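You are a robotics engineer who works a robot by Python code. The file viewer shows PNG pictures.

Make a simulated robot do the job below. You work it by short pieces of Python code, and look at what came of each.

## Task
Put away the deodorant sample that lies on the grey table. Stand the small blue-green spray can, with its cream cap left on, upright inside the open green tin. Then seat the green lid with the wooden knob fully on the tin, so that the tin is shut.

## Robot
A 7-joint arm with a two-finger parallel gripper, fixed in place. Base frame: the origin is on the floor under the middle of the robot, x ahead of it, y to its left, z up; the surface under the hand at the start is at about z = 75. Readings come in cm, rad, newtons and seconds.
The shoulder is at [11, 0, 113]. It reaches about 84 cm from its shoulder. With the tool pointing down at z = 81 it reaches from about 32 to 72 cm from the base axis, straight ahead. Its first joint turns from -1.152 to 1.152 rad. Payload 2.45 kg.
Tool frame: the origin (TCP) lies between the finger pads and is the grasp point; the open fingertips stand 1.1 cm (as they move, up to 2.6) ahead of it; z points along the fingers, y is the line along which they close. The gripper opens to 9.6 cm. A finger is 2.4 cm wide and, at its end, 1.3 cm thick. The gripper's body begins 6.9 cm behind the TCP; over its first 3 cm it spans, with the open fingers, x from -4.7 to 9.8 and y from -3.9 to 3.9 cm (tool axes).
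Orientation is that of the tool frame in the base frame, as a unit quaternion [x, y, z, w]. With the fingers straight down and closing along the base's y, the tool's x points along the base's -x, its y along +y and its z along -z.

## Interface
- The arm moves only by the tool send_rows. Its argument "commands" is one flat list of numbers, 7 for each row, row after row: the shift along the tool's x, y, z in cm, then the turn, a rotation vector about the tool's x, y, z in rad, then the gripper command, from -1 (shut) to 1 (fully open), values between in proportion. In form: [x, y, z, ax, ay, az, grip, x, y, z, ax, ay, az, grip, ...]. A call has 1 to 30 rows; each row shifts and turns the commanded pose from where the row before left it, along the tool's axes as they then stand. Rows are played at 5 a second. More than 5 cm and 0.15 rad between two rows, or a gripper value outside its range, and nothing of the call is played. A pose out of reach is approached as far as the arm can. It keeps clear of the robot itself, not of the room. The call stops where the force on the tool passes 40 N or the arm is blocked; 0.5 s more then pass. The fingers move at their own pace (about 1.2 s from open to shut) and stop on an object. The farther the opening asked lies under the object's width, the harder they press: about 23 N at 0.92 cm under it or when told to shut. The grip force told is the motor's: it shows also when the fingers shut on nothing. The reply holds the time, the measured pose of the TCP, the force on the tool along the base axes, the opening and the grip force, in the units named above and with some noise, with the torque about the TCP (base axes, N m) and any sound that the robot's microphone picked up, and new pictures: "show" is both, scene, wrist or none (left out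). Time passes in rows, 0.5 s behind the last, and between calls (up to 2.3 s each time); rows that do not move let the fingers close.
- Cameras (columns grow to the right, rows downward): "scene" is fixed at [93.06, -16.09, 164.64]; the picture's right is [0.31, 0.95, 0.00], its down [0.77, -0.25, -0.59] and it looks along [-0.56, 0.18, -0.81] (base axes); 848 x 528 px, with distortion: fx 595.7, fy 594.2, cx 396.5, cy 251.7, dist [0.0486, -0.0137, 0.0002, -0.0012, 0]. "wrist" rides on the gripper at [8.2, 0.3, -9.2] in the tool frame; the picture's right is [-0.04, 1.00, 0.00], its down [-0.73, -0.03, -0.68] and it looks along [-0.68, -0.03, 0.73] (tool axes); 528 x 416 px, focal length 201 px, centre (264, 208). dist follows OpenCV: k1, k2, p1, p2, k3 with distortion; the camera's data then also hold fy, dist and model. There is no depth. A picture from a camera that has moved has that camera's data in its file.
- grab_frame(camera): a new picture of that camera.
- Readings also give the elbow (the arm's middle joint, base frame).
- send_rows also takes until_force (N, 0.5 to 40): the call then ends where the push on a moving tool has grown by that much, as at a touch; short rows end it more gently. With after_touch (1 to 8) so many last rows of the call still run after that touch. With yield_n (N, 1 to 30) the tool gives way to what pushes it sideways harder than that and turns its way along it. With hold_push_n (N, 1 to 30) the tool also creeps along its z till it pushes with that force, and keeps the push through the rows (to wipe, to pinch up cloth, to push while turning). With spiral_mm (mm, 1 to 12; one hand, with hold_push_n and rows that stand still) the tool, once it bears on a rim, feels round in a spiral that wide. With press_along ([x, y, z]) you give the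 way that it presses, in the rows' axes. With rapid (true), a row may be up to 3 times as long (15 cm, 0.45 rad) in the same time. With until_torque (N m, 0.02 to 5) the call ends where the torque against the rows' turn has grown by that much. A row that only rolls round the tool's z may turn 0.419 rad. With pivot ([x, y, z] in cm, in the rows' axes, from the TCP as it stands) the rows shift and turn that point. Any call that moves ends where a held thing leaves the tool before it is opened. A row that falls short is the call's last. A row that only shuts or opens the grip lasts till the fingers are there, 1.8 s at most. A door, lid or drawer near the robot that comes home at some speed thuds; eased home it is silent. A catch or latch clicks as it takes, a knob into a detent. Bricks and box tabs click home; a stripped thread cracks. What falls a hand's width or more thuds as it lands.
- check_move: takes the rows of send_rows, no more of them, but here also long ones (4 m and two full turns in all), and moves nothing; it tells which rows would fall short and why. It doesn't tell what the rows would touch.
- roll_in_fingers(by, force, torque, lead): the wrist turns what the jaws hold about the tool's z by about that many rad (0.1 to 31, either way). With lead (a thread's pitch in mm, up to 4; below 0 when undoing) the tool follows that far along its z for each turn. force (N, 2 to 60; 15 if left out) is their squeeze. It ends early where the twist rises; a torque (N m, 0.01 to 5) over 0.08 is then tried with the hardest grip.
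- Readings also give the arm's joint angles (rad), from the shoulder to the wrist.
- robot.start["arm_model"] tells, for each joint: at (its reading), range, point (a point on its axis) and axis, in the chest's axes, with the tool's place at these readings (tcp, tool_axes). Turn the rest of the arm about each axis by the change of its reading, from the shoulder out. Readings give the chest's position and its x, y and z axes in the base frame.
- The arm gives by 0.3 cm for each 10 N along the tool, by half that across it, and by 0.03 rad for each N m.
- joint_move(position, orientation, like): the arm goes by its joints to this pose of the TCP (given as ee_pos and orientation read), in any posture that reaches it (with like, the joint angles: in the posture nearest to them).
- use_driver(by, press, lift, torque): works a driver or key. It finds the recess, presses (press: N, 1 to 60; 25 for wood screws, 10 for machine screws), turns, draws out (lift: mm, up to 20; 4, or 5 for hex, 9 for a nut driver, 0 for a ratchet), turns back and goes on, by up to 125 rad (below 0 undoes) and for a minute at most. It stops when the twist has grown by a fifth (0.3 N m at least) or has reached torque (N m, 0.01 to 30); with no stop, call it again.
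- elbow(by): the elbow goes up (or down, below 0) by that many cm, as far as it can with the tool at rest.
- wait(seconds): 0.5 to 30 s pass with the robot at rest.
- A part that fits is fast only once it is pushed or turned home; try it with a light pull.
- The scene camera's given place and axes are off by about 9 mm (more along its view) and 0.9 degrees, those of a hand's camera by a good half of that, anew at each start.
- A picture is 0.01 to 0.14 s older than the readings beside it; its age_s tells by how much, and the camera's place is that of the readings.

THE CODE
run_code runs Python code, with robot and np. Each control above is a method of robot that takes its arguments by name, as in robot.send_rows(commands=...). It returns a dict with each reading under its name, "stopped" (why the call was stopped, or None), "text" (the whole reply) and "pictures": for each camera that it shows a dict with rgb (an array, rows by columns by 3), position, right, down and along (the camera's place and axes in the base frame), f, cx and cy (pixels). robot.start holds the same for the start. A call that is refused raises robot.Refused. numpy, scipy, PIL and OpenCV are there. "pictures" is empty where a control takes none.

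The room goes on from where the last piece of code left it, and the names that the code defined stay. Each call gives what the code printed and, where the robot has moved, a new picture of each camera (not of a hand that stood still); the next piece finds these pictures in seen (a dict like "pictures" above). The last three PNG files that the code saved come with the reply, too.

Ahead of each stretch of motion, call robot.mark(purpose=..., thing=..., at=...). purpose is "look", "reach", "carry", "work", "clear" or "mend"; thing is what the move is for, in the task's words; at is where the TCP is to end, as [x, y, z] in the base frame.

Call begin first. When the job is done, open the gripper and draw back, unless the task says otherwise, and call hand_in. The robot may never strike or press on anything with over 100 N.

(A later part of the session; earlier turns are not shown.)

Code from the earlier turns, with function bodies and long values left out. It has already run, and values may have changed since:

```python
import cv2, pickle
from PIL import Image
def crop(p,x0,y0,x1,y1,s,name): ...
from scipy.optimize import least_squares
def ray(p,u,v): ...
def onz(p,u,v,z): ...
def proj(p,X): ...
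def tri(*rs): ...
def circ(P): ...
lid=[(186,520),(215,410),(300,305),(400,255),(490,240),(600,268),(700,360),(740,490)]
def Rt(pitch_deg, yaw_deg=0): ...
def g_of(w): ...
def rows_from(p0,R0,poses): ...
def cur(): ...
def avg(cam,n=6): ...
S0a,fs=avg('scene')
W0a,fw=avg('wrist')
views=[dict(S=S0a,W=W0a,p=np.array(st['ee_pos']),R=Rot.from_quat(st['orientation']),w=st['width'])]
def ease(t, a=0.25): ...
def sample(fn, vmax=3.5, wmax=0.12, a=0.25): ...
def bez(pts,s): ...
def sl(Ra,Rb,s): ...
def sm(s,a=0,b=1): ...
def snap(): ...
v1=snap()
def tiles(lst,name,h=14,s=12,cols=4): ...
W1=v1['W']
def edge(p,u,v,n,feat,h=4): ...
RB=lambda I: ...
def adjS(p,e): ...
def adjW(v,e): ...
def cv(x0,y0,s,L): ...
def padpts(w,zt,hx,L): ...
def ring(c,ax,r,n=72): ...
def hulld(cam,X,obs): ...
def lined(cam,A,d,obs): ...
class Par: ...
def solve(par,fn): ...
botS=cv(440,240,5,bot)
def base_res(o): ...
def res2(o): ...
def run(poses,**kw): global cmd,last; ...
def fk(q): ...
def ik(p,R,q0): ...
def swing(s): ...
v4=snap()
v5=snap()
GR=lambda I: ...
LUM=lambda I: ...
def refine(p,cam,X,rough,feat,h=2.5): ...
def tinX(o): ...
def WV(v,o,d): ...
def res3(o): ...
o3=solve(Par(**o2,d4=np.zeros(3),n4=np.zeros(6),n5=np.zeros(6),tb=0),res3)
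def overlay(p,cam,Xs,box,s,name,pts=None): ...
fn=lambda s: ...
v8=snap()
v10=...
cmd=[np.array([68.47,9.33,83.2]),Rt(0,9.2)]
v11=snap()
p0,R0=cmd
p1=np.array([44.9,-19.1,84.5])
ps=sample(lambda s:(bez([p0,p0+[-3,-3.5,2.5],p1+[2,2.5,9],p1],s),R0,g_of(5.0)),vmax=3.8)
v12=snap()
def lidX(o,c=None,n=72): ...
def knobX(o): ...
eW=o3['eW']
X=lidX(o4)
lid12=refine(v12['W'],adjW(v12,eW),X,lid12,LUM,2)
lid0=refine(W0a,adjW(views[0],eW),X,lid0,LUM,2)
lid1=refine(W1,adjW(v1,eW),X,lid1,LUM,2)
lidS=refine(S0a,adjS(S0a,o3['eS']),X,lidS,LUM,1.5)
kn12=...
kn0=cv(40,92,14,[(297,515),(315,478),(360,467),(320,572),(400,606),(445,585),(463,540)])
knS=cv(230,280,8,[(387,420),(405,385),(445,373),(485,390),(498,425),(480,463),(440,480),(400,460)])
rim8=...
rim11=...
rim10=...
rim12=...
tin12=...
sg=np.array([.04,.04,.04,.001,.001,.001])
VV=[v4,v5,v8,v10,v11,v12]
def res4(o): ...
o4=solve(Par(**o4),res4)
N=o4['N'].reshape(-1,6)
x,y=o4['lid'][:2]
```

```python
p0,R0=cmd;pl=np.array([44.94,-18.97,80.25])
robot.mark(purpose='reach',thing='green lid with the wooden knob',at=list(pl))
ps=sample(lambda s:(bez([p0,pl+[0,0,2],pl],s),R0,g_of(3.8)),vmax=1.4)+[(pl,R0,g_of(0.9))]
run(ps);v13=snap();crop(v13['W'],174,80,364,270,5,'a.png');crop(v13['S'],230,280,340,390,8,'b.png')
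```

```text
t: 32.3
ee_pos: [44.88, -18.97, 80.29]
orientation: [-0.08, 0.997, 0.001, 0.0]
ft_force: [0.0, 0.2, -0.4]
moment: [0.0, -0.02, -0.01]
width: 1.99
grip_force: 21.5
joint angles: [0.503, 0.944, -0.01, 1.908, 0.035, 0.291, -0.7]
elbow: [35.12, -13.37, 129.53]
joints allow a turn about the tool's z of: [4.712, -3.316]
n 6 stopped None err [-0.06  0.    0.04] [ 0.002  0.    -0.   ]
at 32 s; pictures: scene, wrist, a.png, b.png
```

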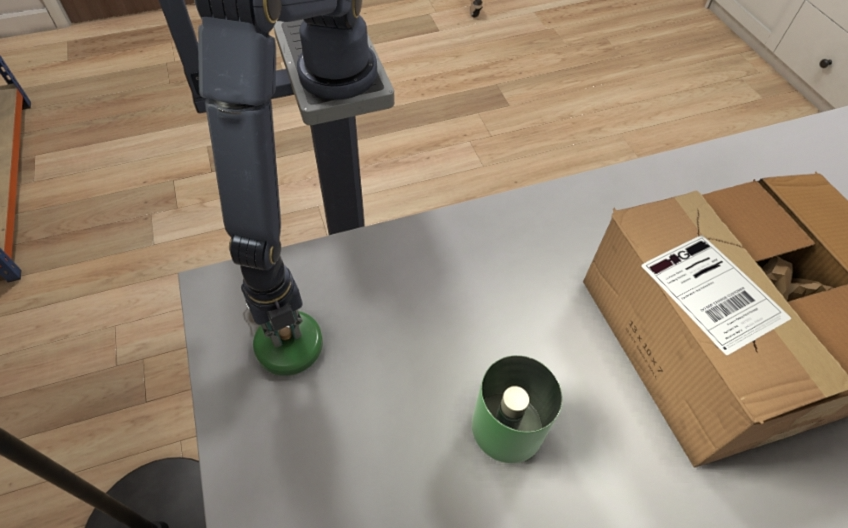

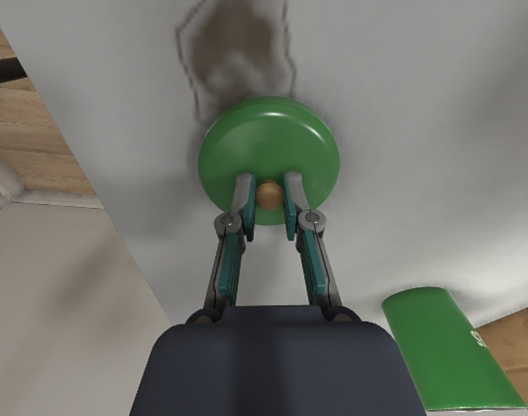

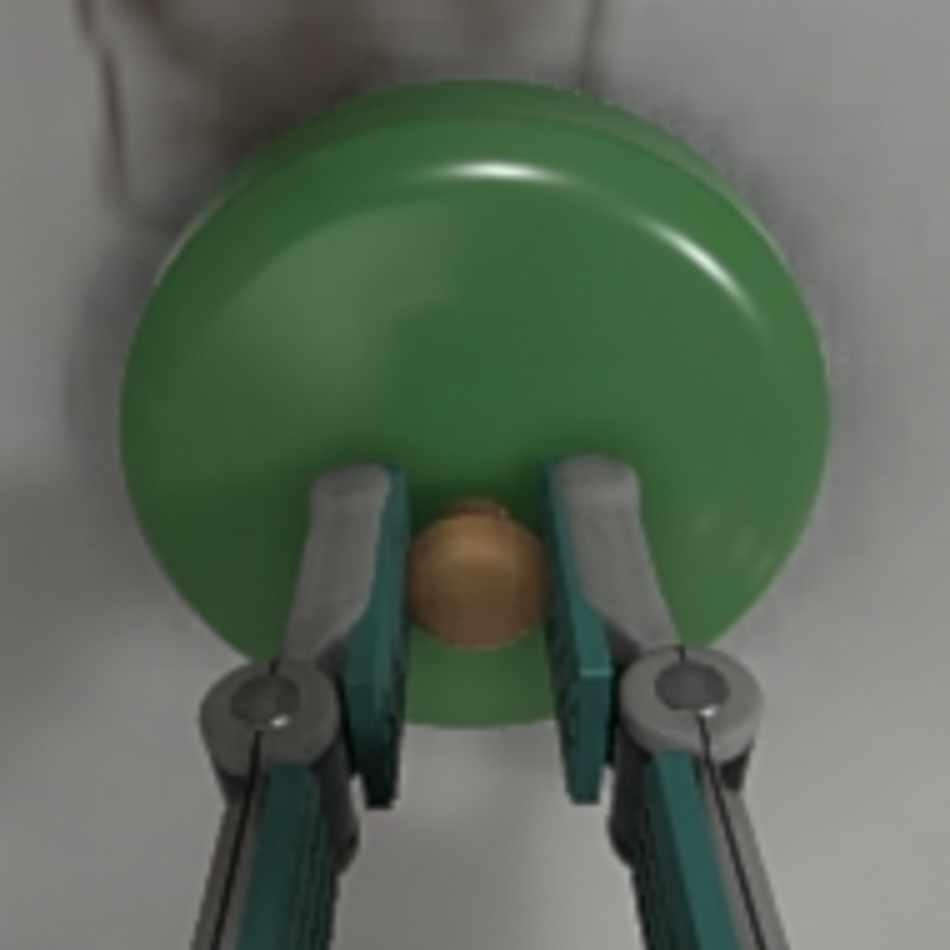

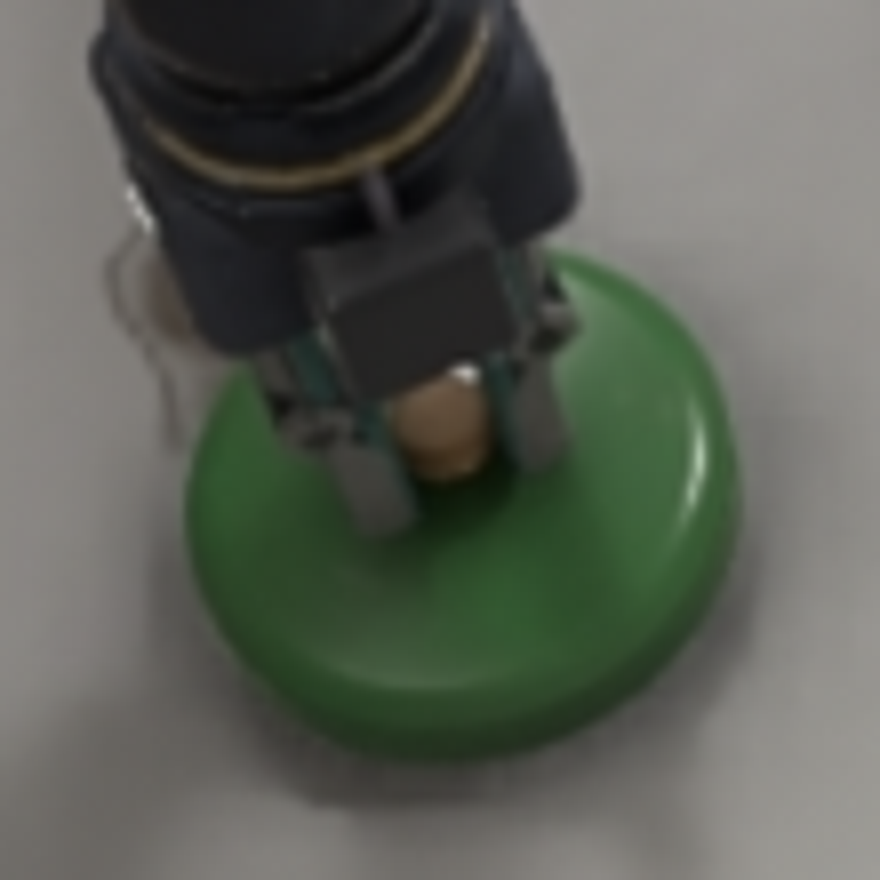

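```python
p0,R0=cmd;ph=np.array([68.37,9.41,94.6]);G=g_of(0.9)
fn=lambda s:(bez([p0,p0+[0,0,11],[55,-7,98],ph+[0,0,5],ph],s),R0,G)
cl=[]
for s in np.linspace(0,1,101):
    p=fn(s)[0];d=np.linalg.norm(p[:2]-[68.43,9.36]);h=p[2]-5.4-88.5
    if d>2:cl.append(np.hypot(max(d-10.65,0),max(h,0)))
print(min(cl));assert min(cl)>1.8
robot.mark(purpose='carry',thing='green lid with the wooden knob',at=[68.37,9.41,93.8])
run(sample(fn,vmax=3.4,a=.3));v14=snap();crop(v14['W'],174,55,364,245,5,'a.png');crop(v14['S'],450,330,590,470,7,'b.png')
```

```text
2.739543911999988
t: 36.7
ee_pos: [68.31, 9.26, 94.76]
orientation: [-0.08, 0.997, 0.001, 0.0]
ft_force: [0.1, -0.5, -0.4]
moment: [0.0, -0.03, 0.0]
width: 1.99
grip_force: 21.4
joint angles: [-0.176, 1.075, -0.037, 0.911, 0.037, 1.155, -0.014]
elbow: [40.35, 5.11, 125.71]
joints allow a turn about the tool's z of: [3.316, -3.316]
n 20 stopped None err [-0.06 -0.15  0.16] [ 0.002  0.    -0.   ]
at 37 s; pictures: scene, wrist, a.png, b.png
```

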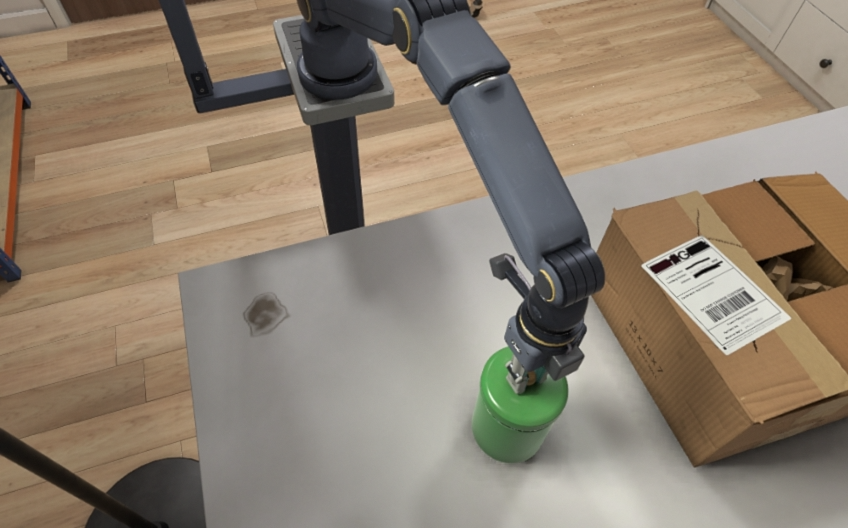

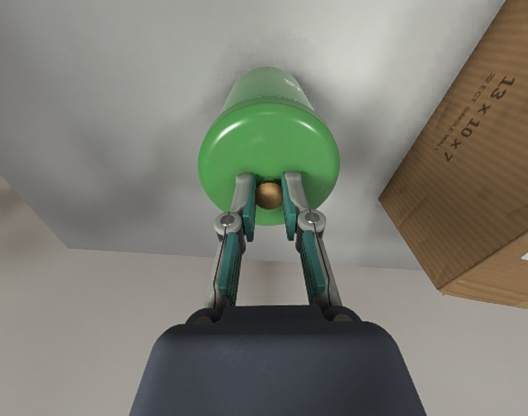

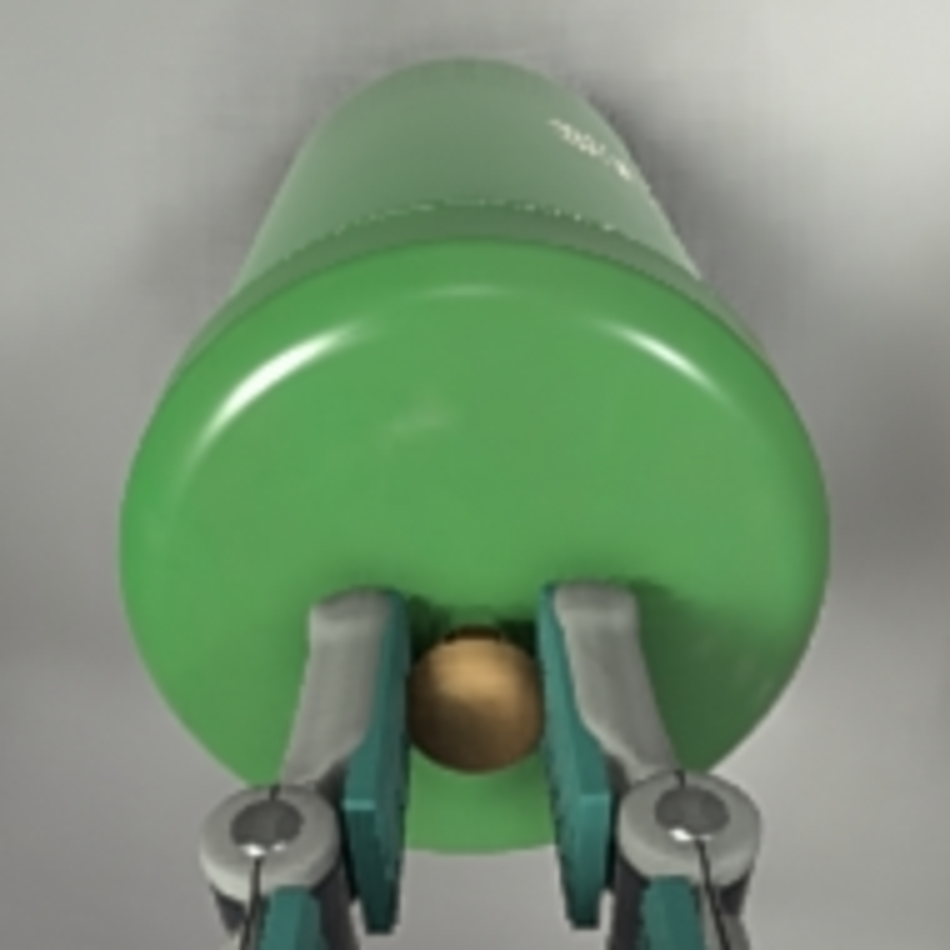

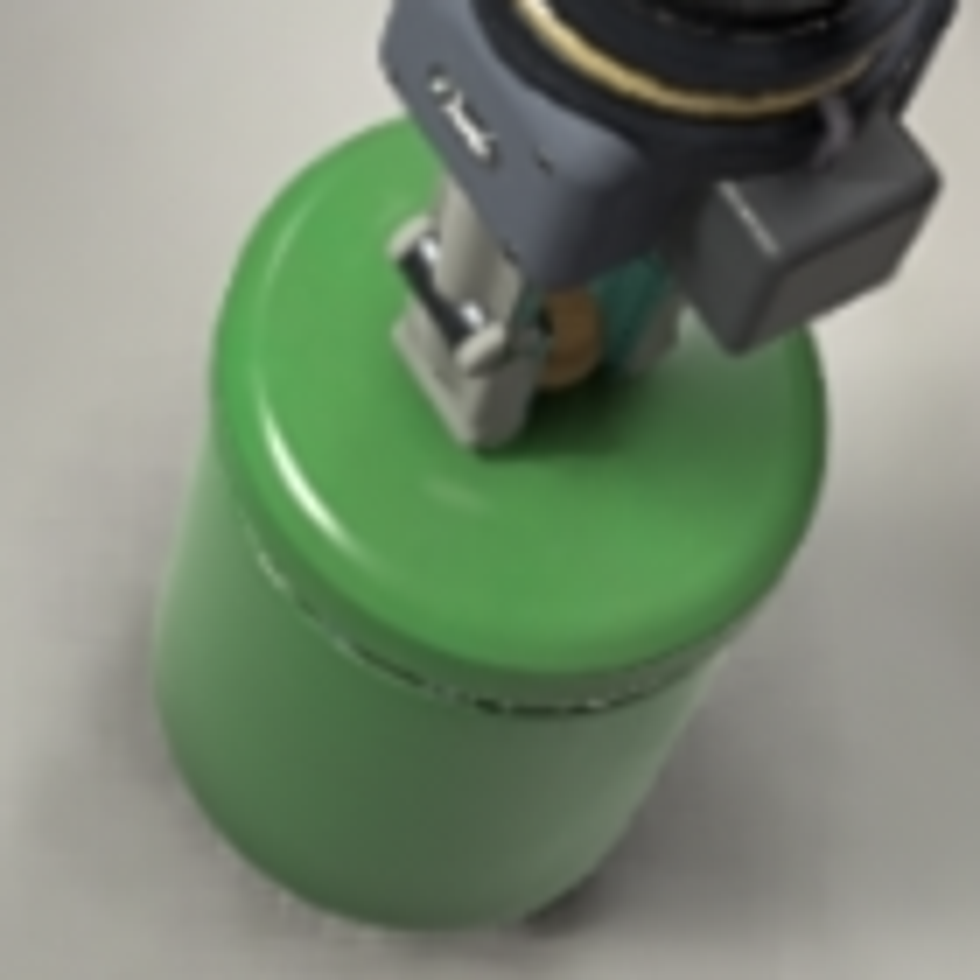

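```python
l14=cv(174,55,5,[(170,380),(135,460),(120,540),(130,620),(170,705),(225,768),(430,850),(480,853),(530,850),(740,740),(790,670),(822,590),(828,510),(805,420),(775,365)])
l13=cv(174,80,5,[(170,255),(135,335),(120,415),(130,495),(170,580),(225,643),(430,725),(480,728),(530,725),(740,615),(790,545),(822,465),(828,385),(805,295),(775,240),(700,160),(600,100),(480,79),(360,95),(260,150)])
s14=cv(450,330,7,[(390,122),(330,152),(270,210),(228,285),(211,370),(215,440),(815,345),(829,420),(818,500),(785,570)])
c0=np.array([68.4,9.35,89.3]);S=adjS(S0a,o4['eS']);C14=adjW(v14,o4['eW']);C13=adjW(v13,o4['eW'])
l14=refine(v14['W'],C14,lidX(o4,c0),l14,LUM,1.5);s14=refine(v14['S'],S,lidX(o4,c0),s14,LUM,1.5);l13=refine(v13['W'],C13,lidX(o4),l13,LUM,1.5)
r13=least_squares(lambda c:hulld(C13,lidX(o4,c),l13),[45,-19,74.85]);print('on table',r13.x,np.std(r13.fun),'-> now',r13.x-C13['position']+C14['position'], 'model',np.r_[o4['lid'][:2],74.835]-C13['position']+C14['position'])
rw=least_squares(lambda c:hulld(C14,lidX(o4,c),l14),c0);print('wrist',rw.x,np.std(rw.fun))
rb=least_squares(lambda c:np.r_[hulld(C14,lidX(o4,c),l14),hulld(S,lidX(o4,c),s14)],c0);print('both',rb.x,rb.fun)
rs=least_squares(lambda c:hulld(S,lidX(o4,np.r_[c,rb.x[2]]),s14),c0[:2]);print('scene',rs.x,np.std(rs.fun))
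print('tin',o4['tin'],o4['zt']+o4['tin'][3]); print(v14['R'].inv().apply(v14['W']['position']-v14['p']))
for v,ob in((v8,rim8),(v10,rim10),(v11,rim11)):
    print(least_squares(lambda c:hulld(adjW(v,o4['eW']),ring(c,[0,0,1],5.205),ob),c0).x)
overlay(v14['W'],C14,[tinX(o4)],(174,55,364,245),5,'a.png',proj(C14,lidX(o4,rb.x)[:72]))
overlay(v14['S'],S,[tinX(o4)],(450,330,590,470),7,'b.png',proj(S,lidX(o4,rb.x)[:144]))
```

```text
on table [ 45.113 -19.072  74.833] 0.3454887913310047 -> now [68.433  9.258 89.243] model [68.33   9.319 89.245]
wrist [68.349  9.296 89.266] 0.3317078657041793
both [68.359  9.3   89.265] [ 0.434  0.166 -0.176 -0.26  -0.163 -0.183  0.151  0.573  0.471 -0.361 -0.598 -0.245  0.032  0.073  0.463  0.199  0.001  0.12   0.12   0.317  0.395
  0.341  0.253  0.544  0.659]
scene [68.371  9.306] 0.13561439347487528
tin [68.433  9.356  5.205 13.614] [88.471]
[ 8.259  0.491 -9.06 ]
[68.437  9.282 88.513]
[68.518  9.378 88.384]
[68.432  9.399 88.508]
at 37 s; pictures: a.png, b.png
```

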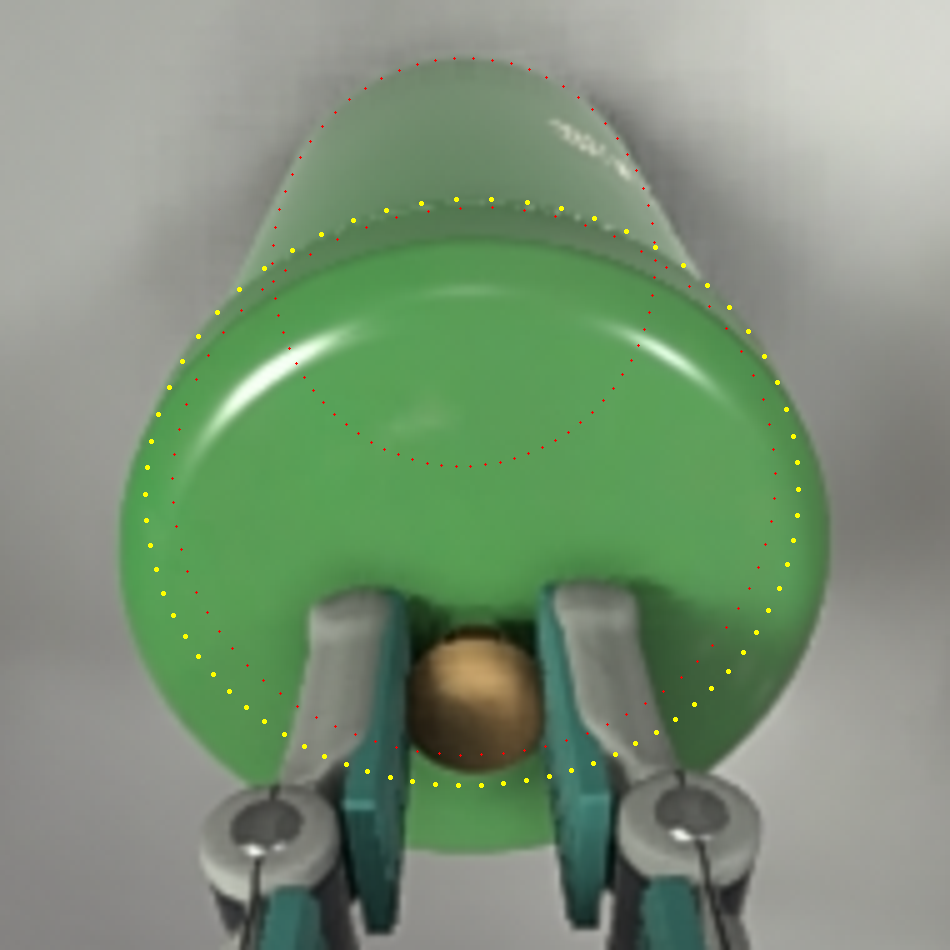

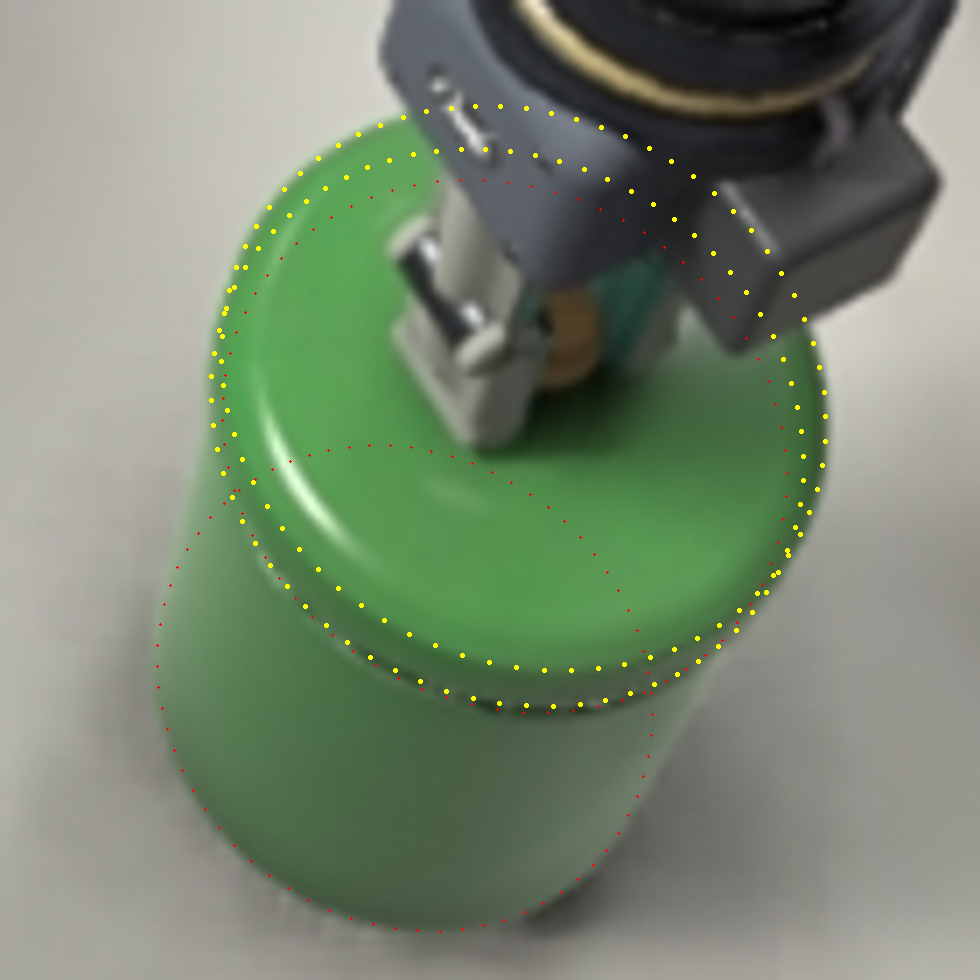

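```python
p0,R0=cmd;pc=p0+[.06,.06,0]
robot.mark(purpose='work',thing='green lid with the wooden knob',at=[pc[0],pc[1],92.0])
zs=np.cumsum([.3,.25]+[.15]*4+[.2]*9)
run([(pc-[0,0,z],R0,G) for z in zs],until_force=5)
v15=snap();crop(v15['W'],174,55,364,245,5,'a.png');crop(v15['S'],450,330,590,470,7,'b.png')
print('lid',rb.x+v15['W']['position']-v14['W']['position'])
```

```text
t: 40.0
ee_pos: [68.38, 9.59, 92.46]
orientation: [-0.08, 0.997, 0.001, 0.0]
ft_force: [-0.8, -0.3, 0.7]
moment: [-0.01, 0.0, 0.0]
width: 1.99
grip_force: 21.6
joint angles: [-0.178, 1.115, -0.035, 0.909, 0.037, 1.117, -0.012]
elbow: [40.81, 5.37, 124.58]
joints allow a turn about the tool's z of: [3.316, -3.316]
stopped in row 14: the force on the tool changed by as much as was asked; the commanded pose now lies on the row's line, as far along as the tool got
n 15 stopped stopped in row 14: the force on the tool changed by as much as was asked; the commanded pose now lies on the row's line, as far along as the tool got err [-0.05  0.12  0.81] [ 0.002  0.    -0.   ]
lid [68.519  9.41  87.135]
at 40 s; pictures: scene, wrist, a.png, b.png
```

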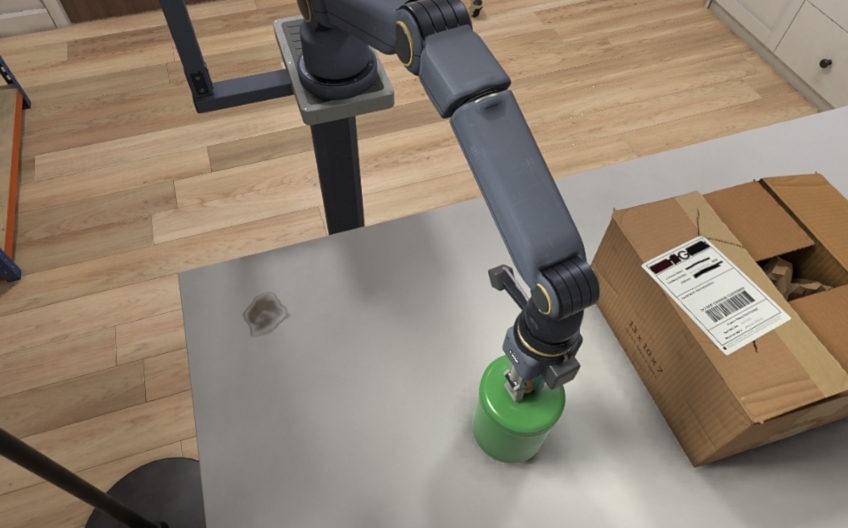

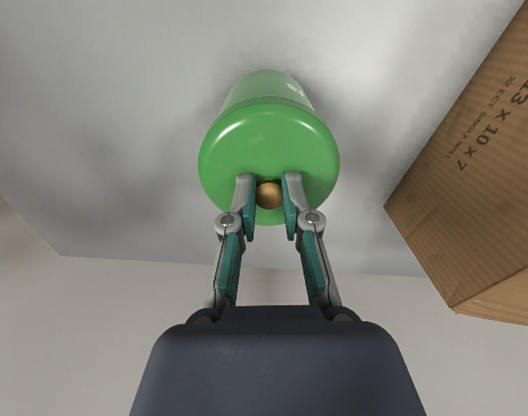

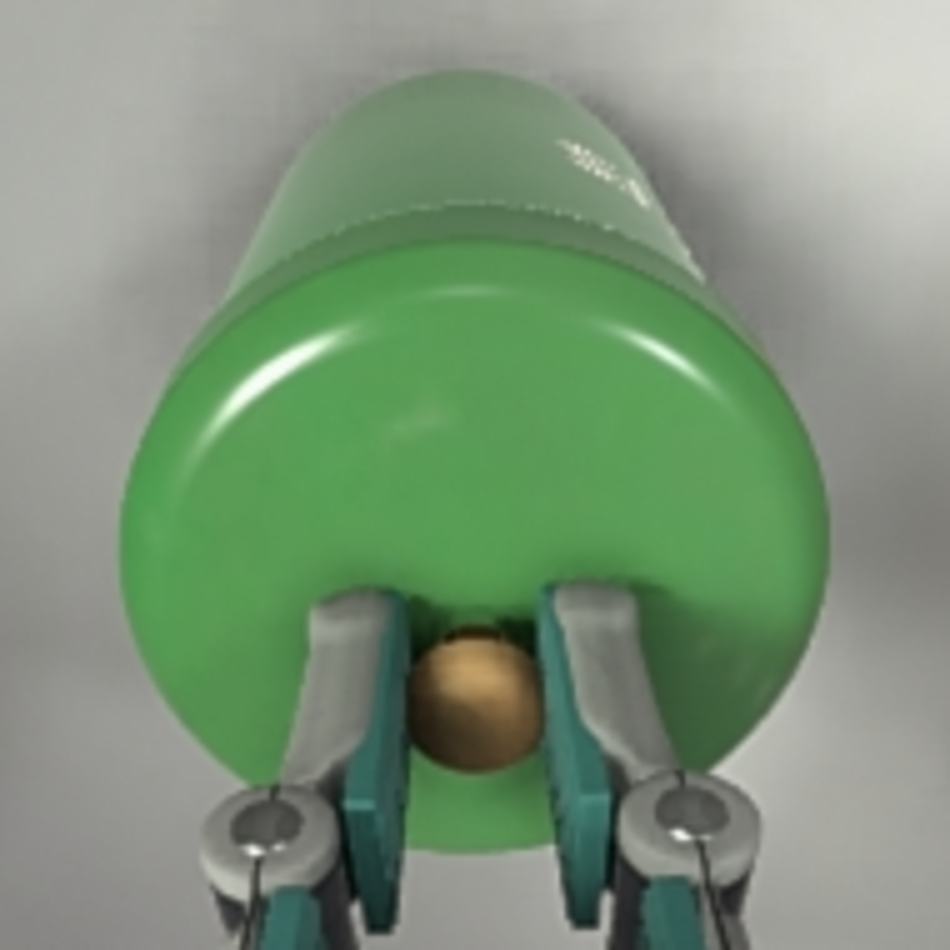

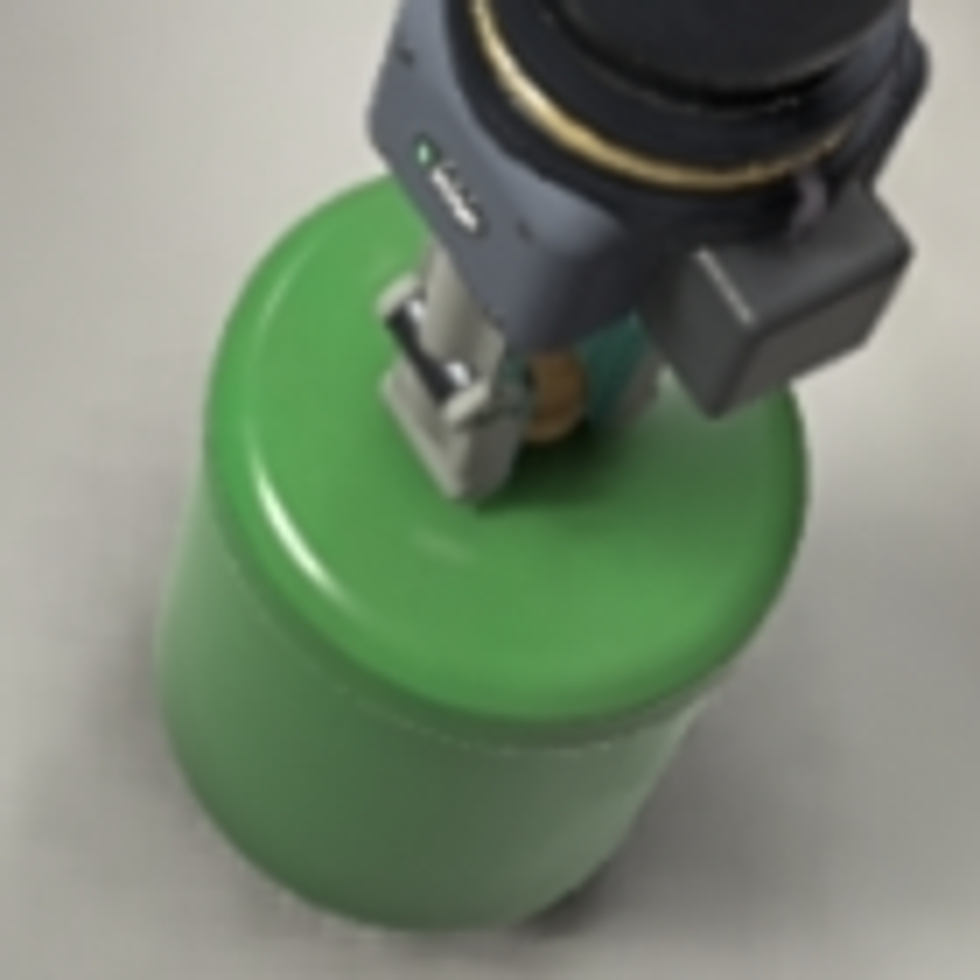

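```python
cmd=[np.array([pc[0],pc[1],92.48]),R0]
p0=cmd[0]
zs=np.cumsum([.15,.15,.12,.1,.1,.08,0,0])
run([(p0-[0,0,z],R0,G) for z in zs])
v16=snap();crop(v16['W'],174,55,364,245,5,'a.png');crop(v16['S'],450,330,590,470,7,'b.png')
def lidpos(v,guess):
    C=adjW(v,o4['eW']);l=refine(v['W'],C,lidX(o4,guess),l14,LUM,2.5)
    s0=s14+(proj(S,guess)-proj(S,rb.x));s=refine(v['S'],S,lidX(o4,guess),s0,LUM,2)
    w=least_squares(lambda c:hulld(C,lidX(o4,c),l),guess)
    r=least_squares(lambda c:np.r_[hulld(C,lidX(o4,c),l),hulld(S,lidX(o4,c),s)],guess,loss='soft_l1',f_scale=.3)
    return r.x,w.x,np.std(r.fun)
for v in(v15,v16):
    g=rb.x+v['W']['position']-v14['W']['position'];print(g,lidpos(v,g))
```

```text
t: 41.7
ee_pos: [68.31, 9.48, 92.36]
orientation: [-0.08, 0.997, 0.001, 0.0]
ft_force: [-3.3, -0.1, 11.8]
mean force: [-3.26, -0.67, 11.78]
moment: [-0.03, 0.05, 0.0]
width: 1.99
grip_force: 21.4
joint angles: [-0.178, 1.119, -0.035, 0.908, 0.037, 1.115, -0.012]
elbow: [40.63, 5.17, 124.54]
joints allow a turn about the tool's z of: [3.316, -3.316]
heard: snap
n 8 stopped None err [-0.12  0.01  0.58] [ 0.002  0.    -0.   ]
[68.519  9.41  87.135] (array([68.5  ,  9.367, 87.13 ]), array([68.508,  9.368, 87.126]), np.float64(0.3249079761289645))
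[68.399  9.3   87.035] (array([68.433,  9.294, 87.055]), array([68.427,  9.289, 87.06 ]), np.float64(0.34736481825838317))
at 42 s; pictures: scene, wrist, a.png, b.png
```

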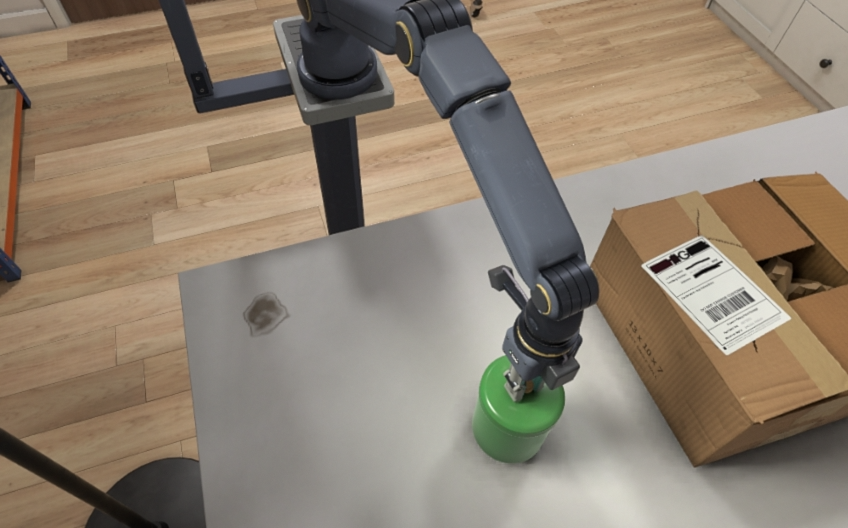

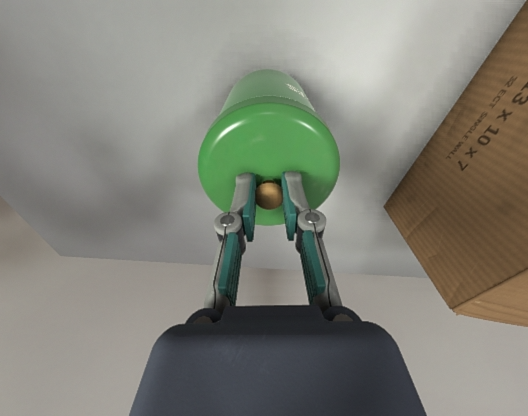

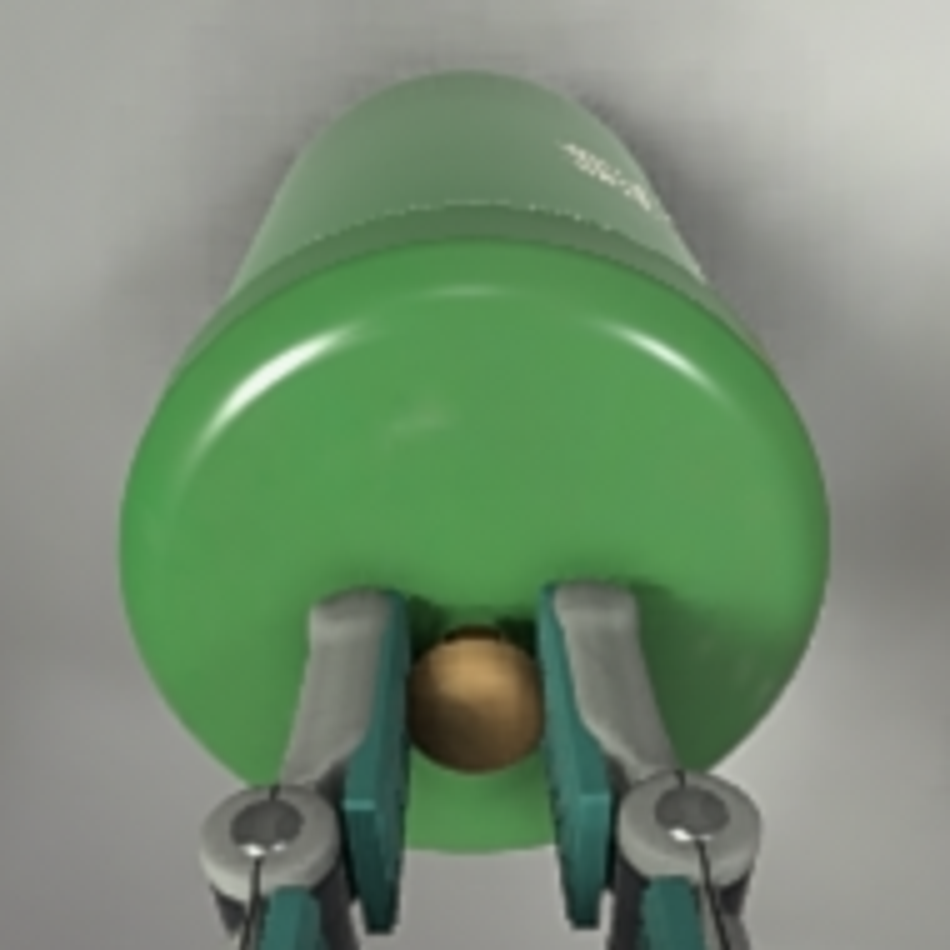

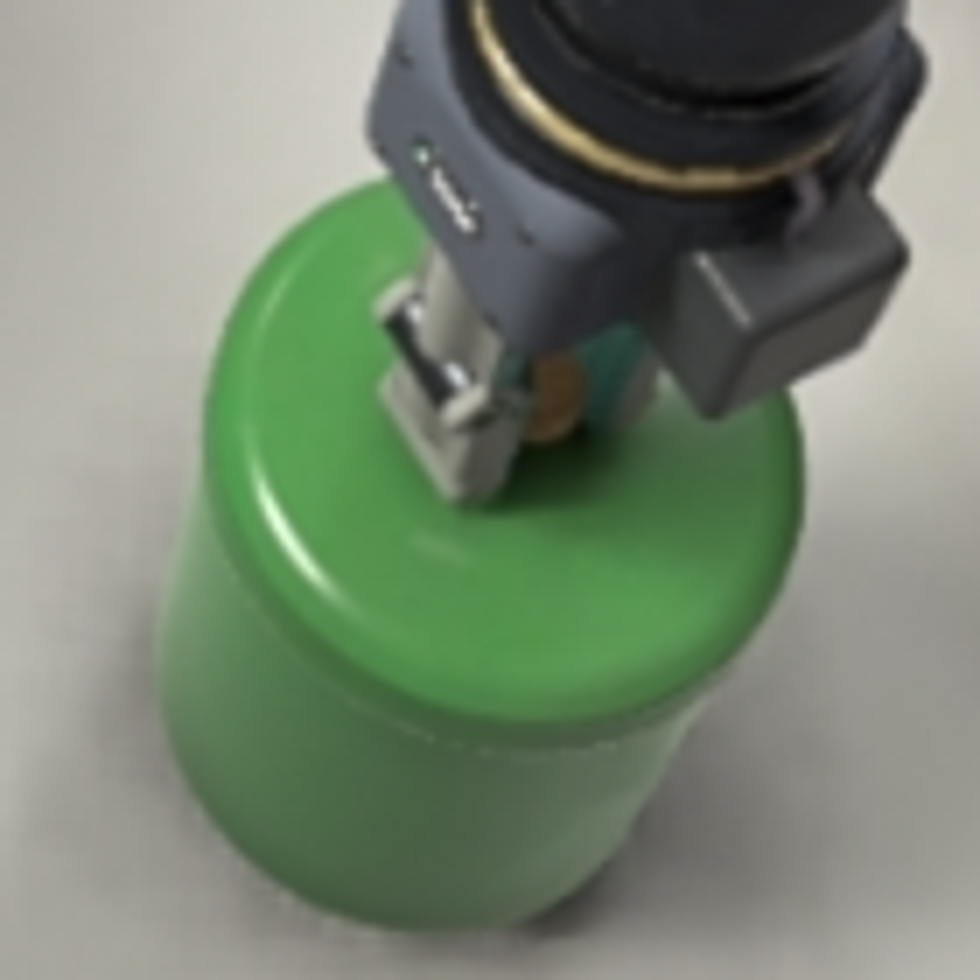

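```python
p0=cmd[0]
run([(p0-[0,0,z],R0,G) for z in np.cumsum([.15,.15,.1,0,0])])
v17=snap();g=rb.x+v17['W']['position']-v14['W']['position'];print(g,lidpos(v17,g))
```

```text
t: 42.8
ee_pos: [68.34, 9.49, 92.36]
orientation: [-0.08, 0.997, 0.001, 0.001]
ft_force: [-5.9, -0.6, 20.1]
mean force: [-5.56, -1.01, 20.01]
moment: [-0.07, 0.12, 0.03]
width: 1.99
grip_force: 22.1
joint angles: [-0.176, 1.119, -0.035, 0.908, 0.037, 1.114, -0.012]
elbow: [40.63, 5.17, 124.54]
joints allow a turn about the tool's z of: [3.316, -3.316]
n 5 stopped None err [-0.09  0.02  0.98] [ 0.002 -0.002 -0.   ]
[68.409  9.3   87.015] (array([68.452,  9.296, 87.049]), array([68.446,  9.292, 87.05 ]), np.float64(0.3517070247615555))
at 43 s; pictures: scene, wrist
```

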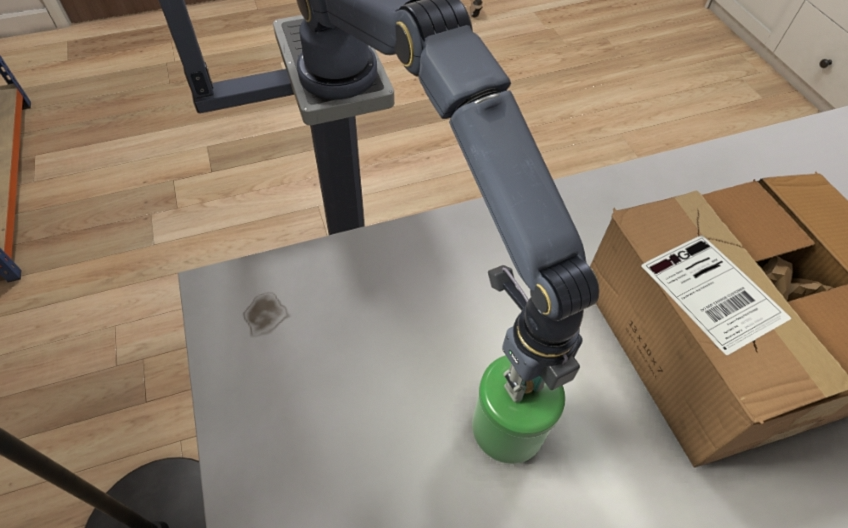

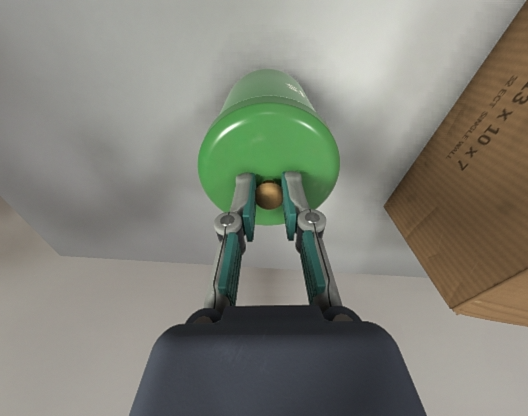

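```python
p0=cmd[0];print(p0)
robot.mark(purpose='work',thing='green lid with the wooden knob',at=[p0[0],p0[1],92.75])
run([(p0+[0,0,z],R0,G) for z in np.cumsum([.25,.3,.25,.2,.15,.12,.1,0,0,0])])
v18=snap();g=rb.x+v18['W']['position']-v14['W']['position'];print(g,lidpos(v18,g))
def side(ps,box,s,name):
    ims=[Image.fromarray(np.clip(p['rgb'],0,255).astype(np.uint8)).crop(box).resize(((box[2]-box[0])*s,(box[3]-box[1])*s),Image.BICUBIC) for p in ps]
    Image.fromarray(np.hstack([np.asarray(i) for i in ims])).save(name)
side([v17['W'],v18['W']],(215,58,325,130),6,'a.png');side([v17['S'],v18['S']],(462,380,575,475),6,'b.png')
def tinbase(v):
    return np.mean([edge(v['S'],u,vv,(0,1),GR,4)[1] for u,vv in botS[2:6]]), np.mean([edge(v['W'],u,69,(0,1),GR,4)[1] for u in range(260,274,2)])
def textc(v):
    I=LUM(v['W']['rgb'])[78:98,282:305];B=I-cv2.GaussianBlur(I,(0,0),3);w=np.clip(B-8,0,None);yy,xx=np.mgrid[78:98,282:305];return (w*xx).sum()/w.sum(),(w*yy).sum()/w.sum()
for v in(v14,v15,v16,v17,v18):print(np.array(tinbase(v)),np.array(textc(v)))
```

```text
[68.43  9.47 91.38]
t: 44.9
ee_pos: [68.21, 9.31, 92.77]
orientation: [-0.08, 0.997, 0.002, 0.0]
ft_force: [0.0, 0.1, -0.7]
mean force: [0.02, 0.45, -0.66]
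moment: [-0.03, 0.0, -0.01]
width: 1.99
grip_force: 21.8
joint angles: [-0.175, 1.107, -0.033, 0.92, 0.037, 1.117, -0.016]
elbow: [40.54, 5.11, 124.98]
joints allow a turn about the tool's z of: [3.316, -3.316]
heard: pop
n 10 stopped None err [-0.22 -0.16  0.02] [ 0.004  0.    -0.   ]
[68.249  9.35  87.185] (array([68.255,  9.367, 87.197]), array([68.256,  9.368, 87.203]), np.float64(0.3232858759274206))
[459.075  66.957] [294.43   85.163]
[459.15   69.214] [294.851  88.33 ]
[459.225  69.486] [295.268  88.682]
[459.35  69.2 ] [295.35   88.786]
[458.8    69.457] [295.828  88.449]
at 45 s; pictures: scene, wrist, a.png, b.png
```

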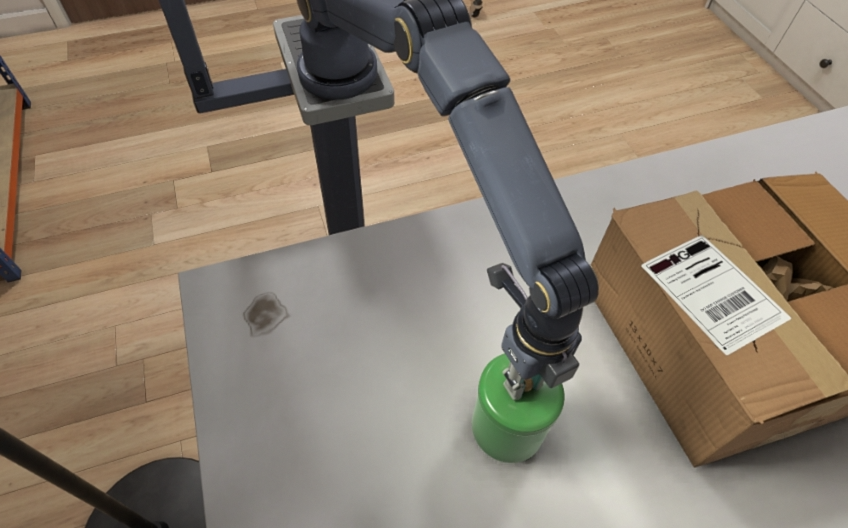

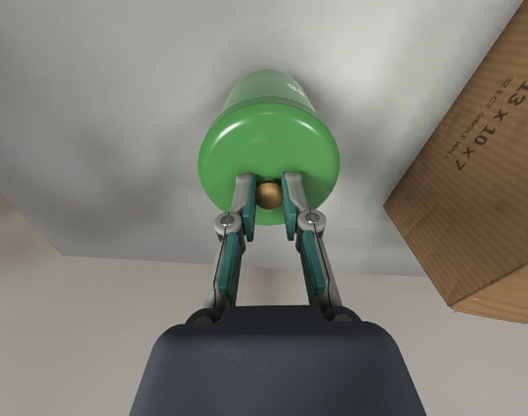

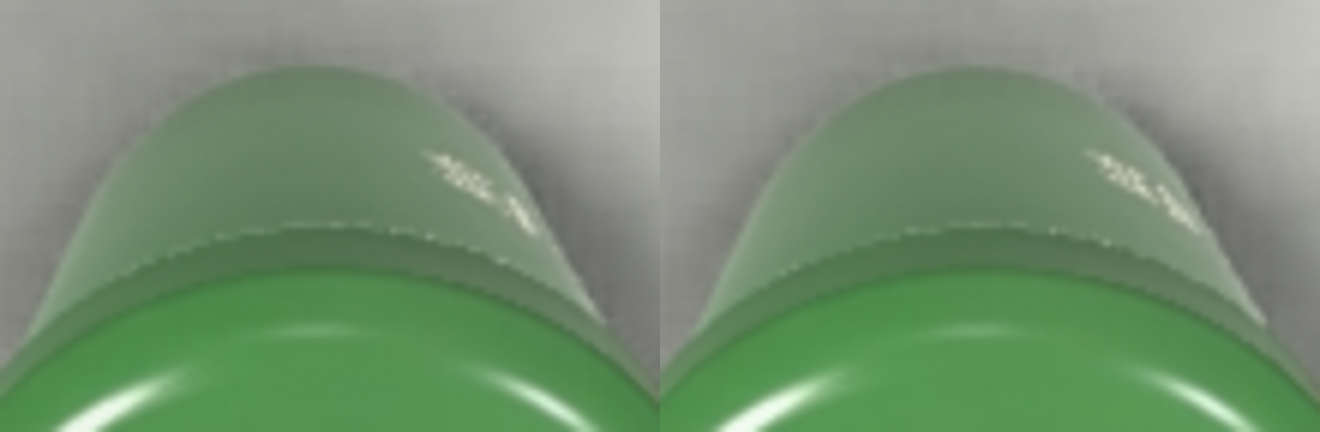

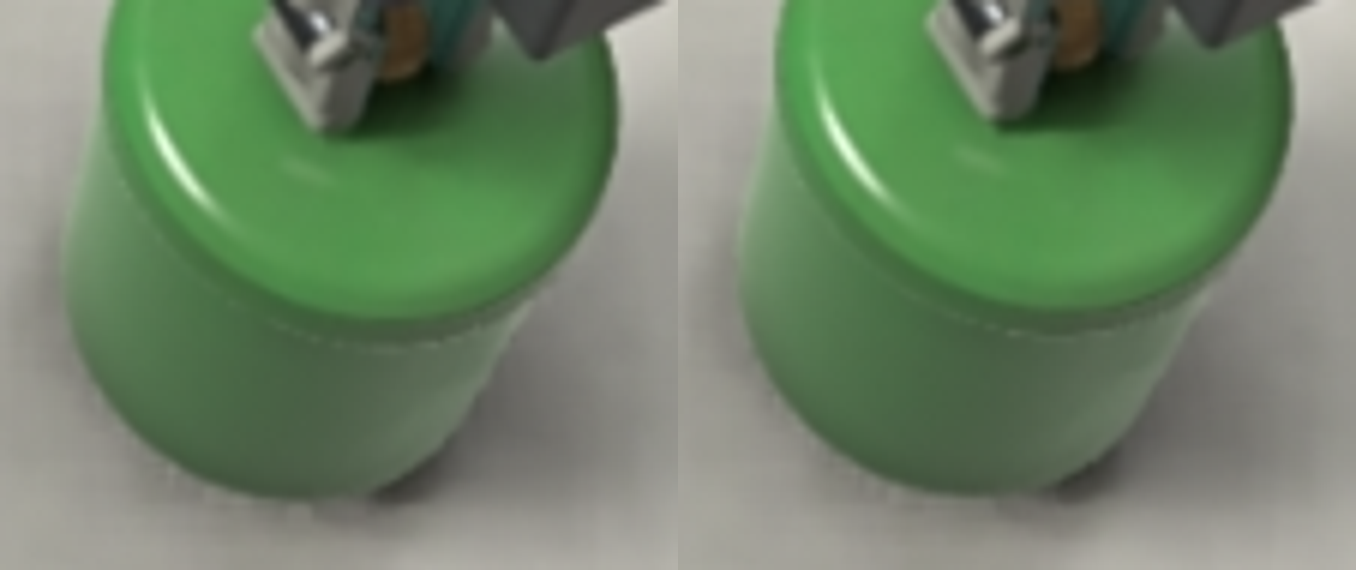

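```python
p0=cmd[0];p1=np.array([p0[0],p0[1],99.0])
robot.mark(purpose='mend',thing='green lid with the wooden knob',at=list(p1))
zs=np.cumsum([.15,.3,.45,.6,.9,1.2,1.2,.9,.55])
run([(p0+[0,0,z],R0,G) for z in zs])
v19=snap();crop(v19['W'],174,55,364,245,5,'a.png');crop(v19['S'],450,330,590,470,7,'b.png')
overlay(v19['S'],S,[tinX(o4)],(450,330,590,470),7,'c.png')
```

```text
t: 47.0
ee_pos: [68.26, 9.42, 99.02]
orientation: [-0.08, 0.997, 0.001, 0.0]
ft_force: [0.0, -0.2, -0.2]
moment: [0.03, -0.02, 0.01]
width: 1.99
grip_force: 22.0
joint angles: [-0.176, 1.023, -0.035, 0.871, 0.033, 1.25, -0.01]
elbow: [39.59, 4.91, 127.32]
joints allow a turn about the tool's z of: [3.316, -3.316]
n 9 stopped None err [-0.17 -0.05  0.02] [ 0.002  0.    -0.   ]
at 47 s; pictures: scene, wrist, a.png, b.png, c.png
```

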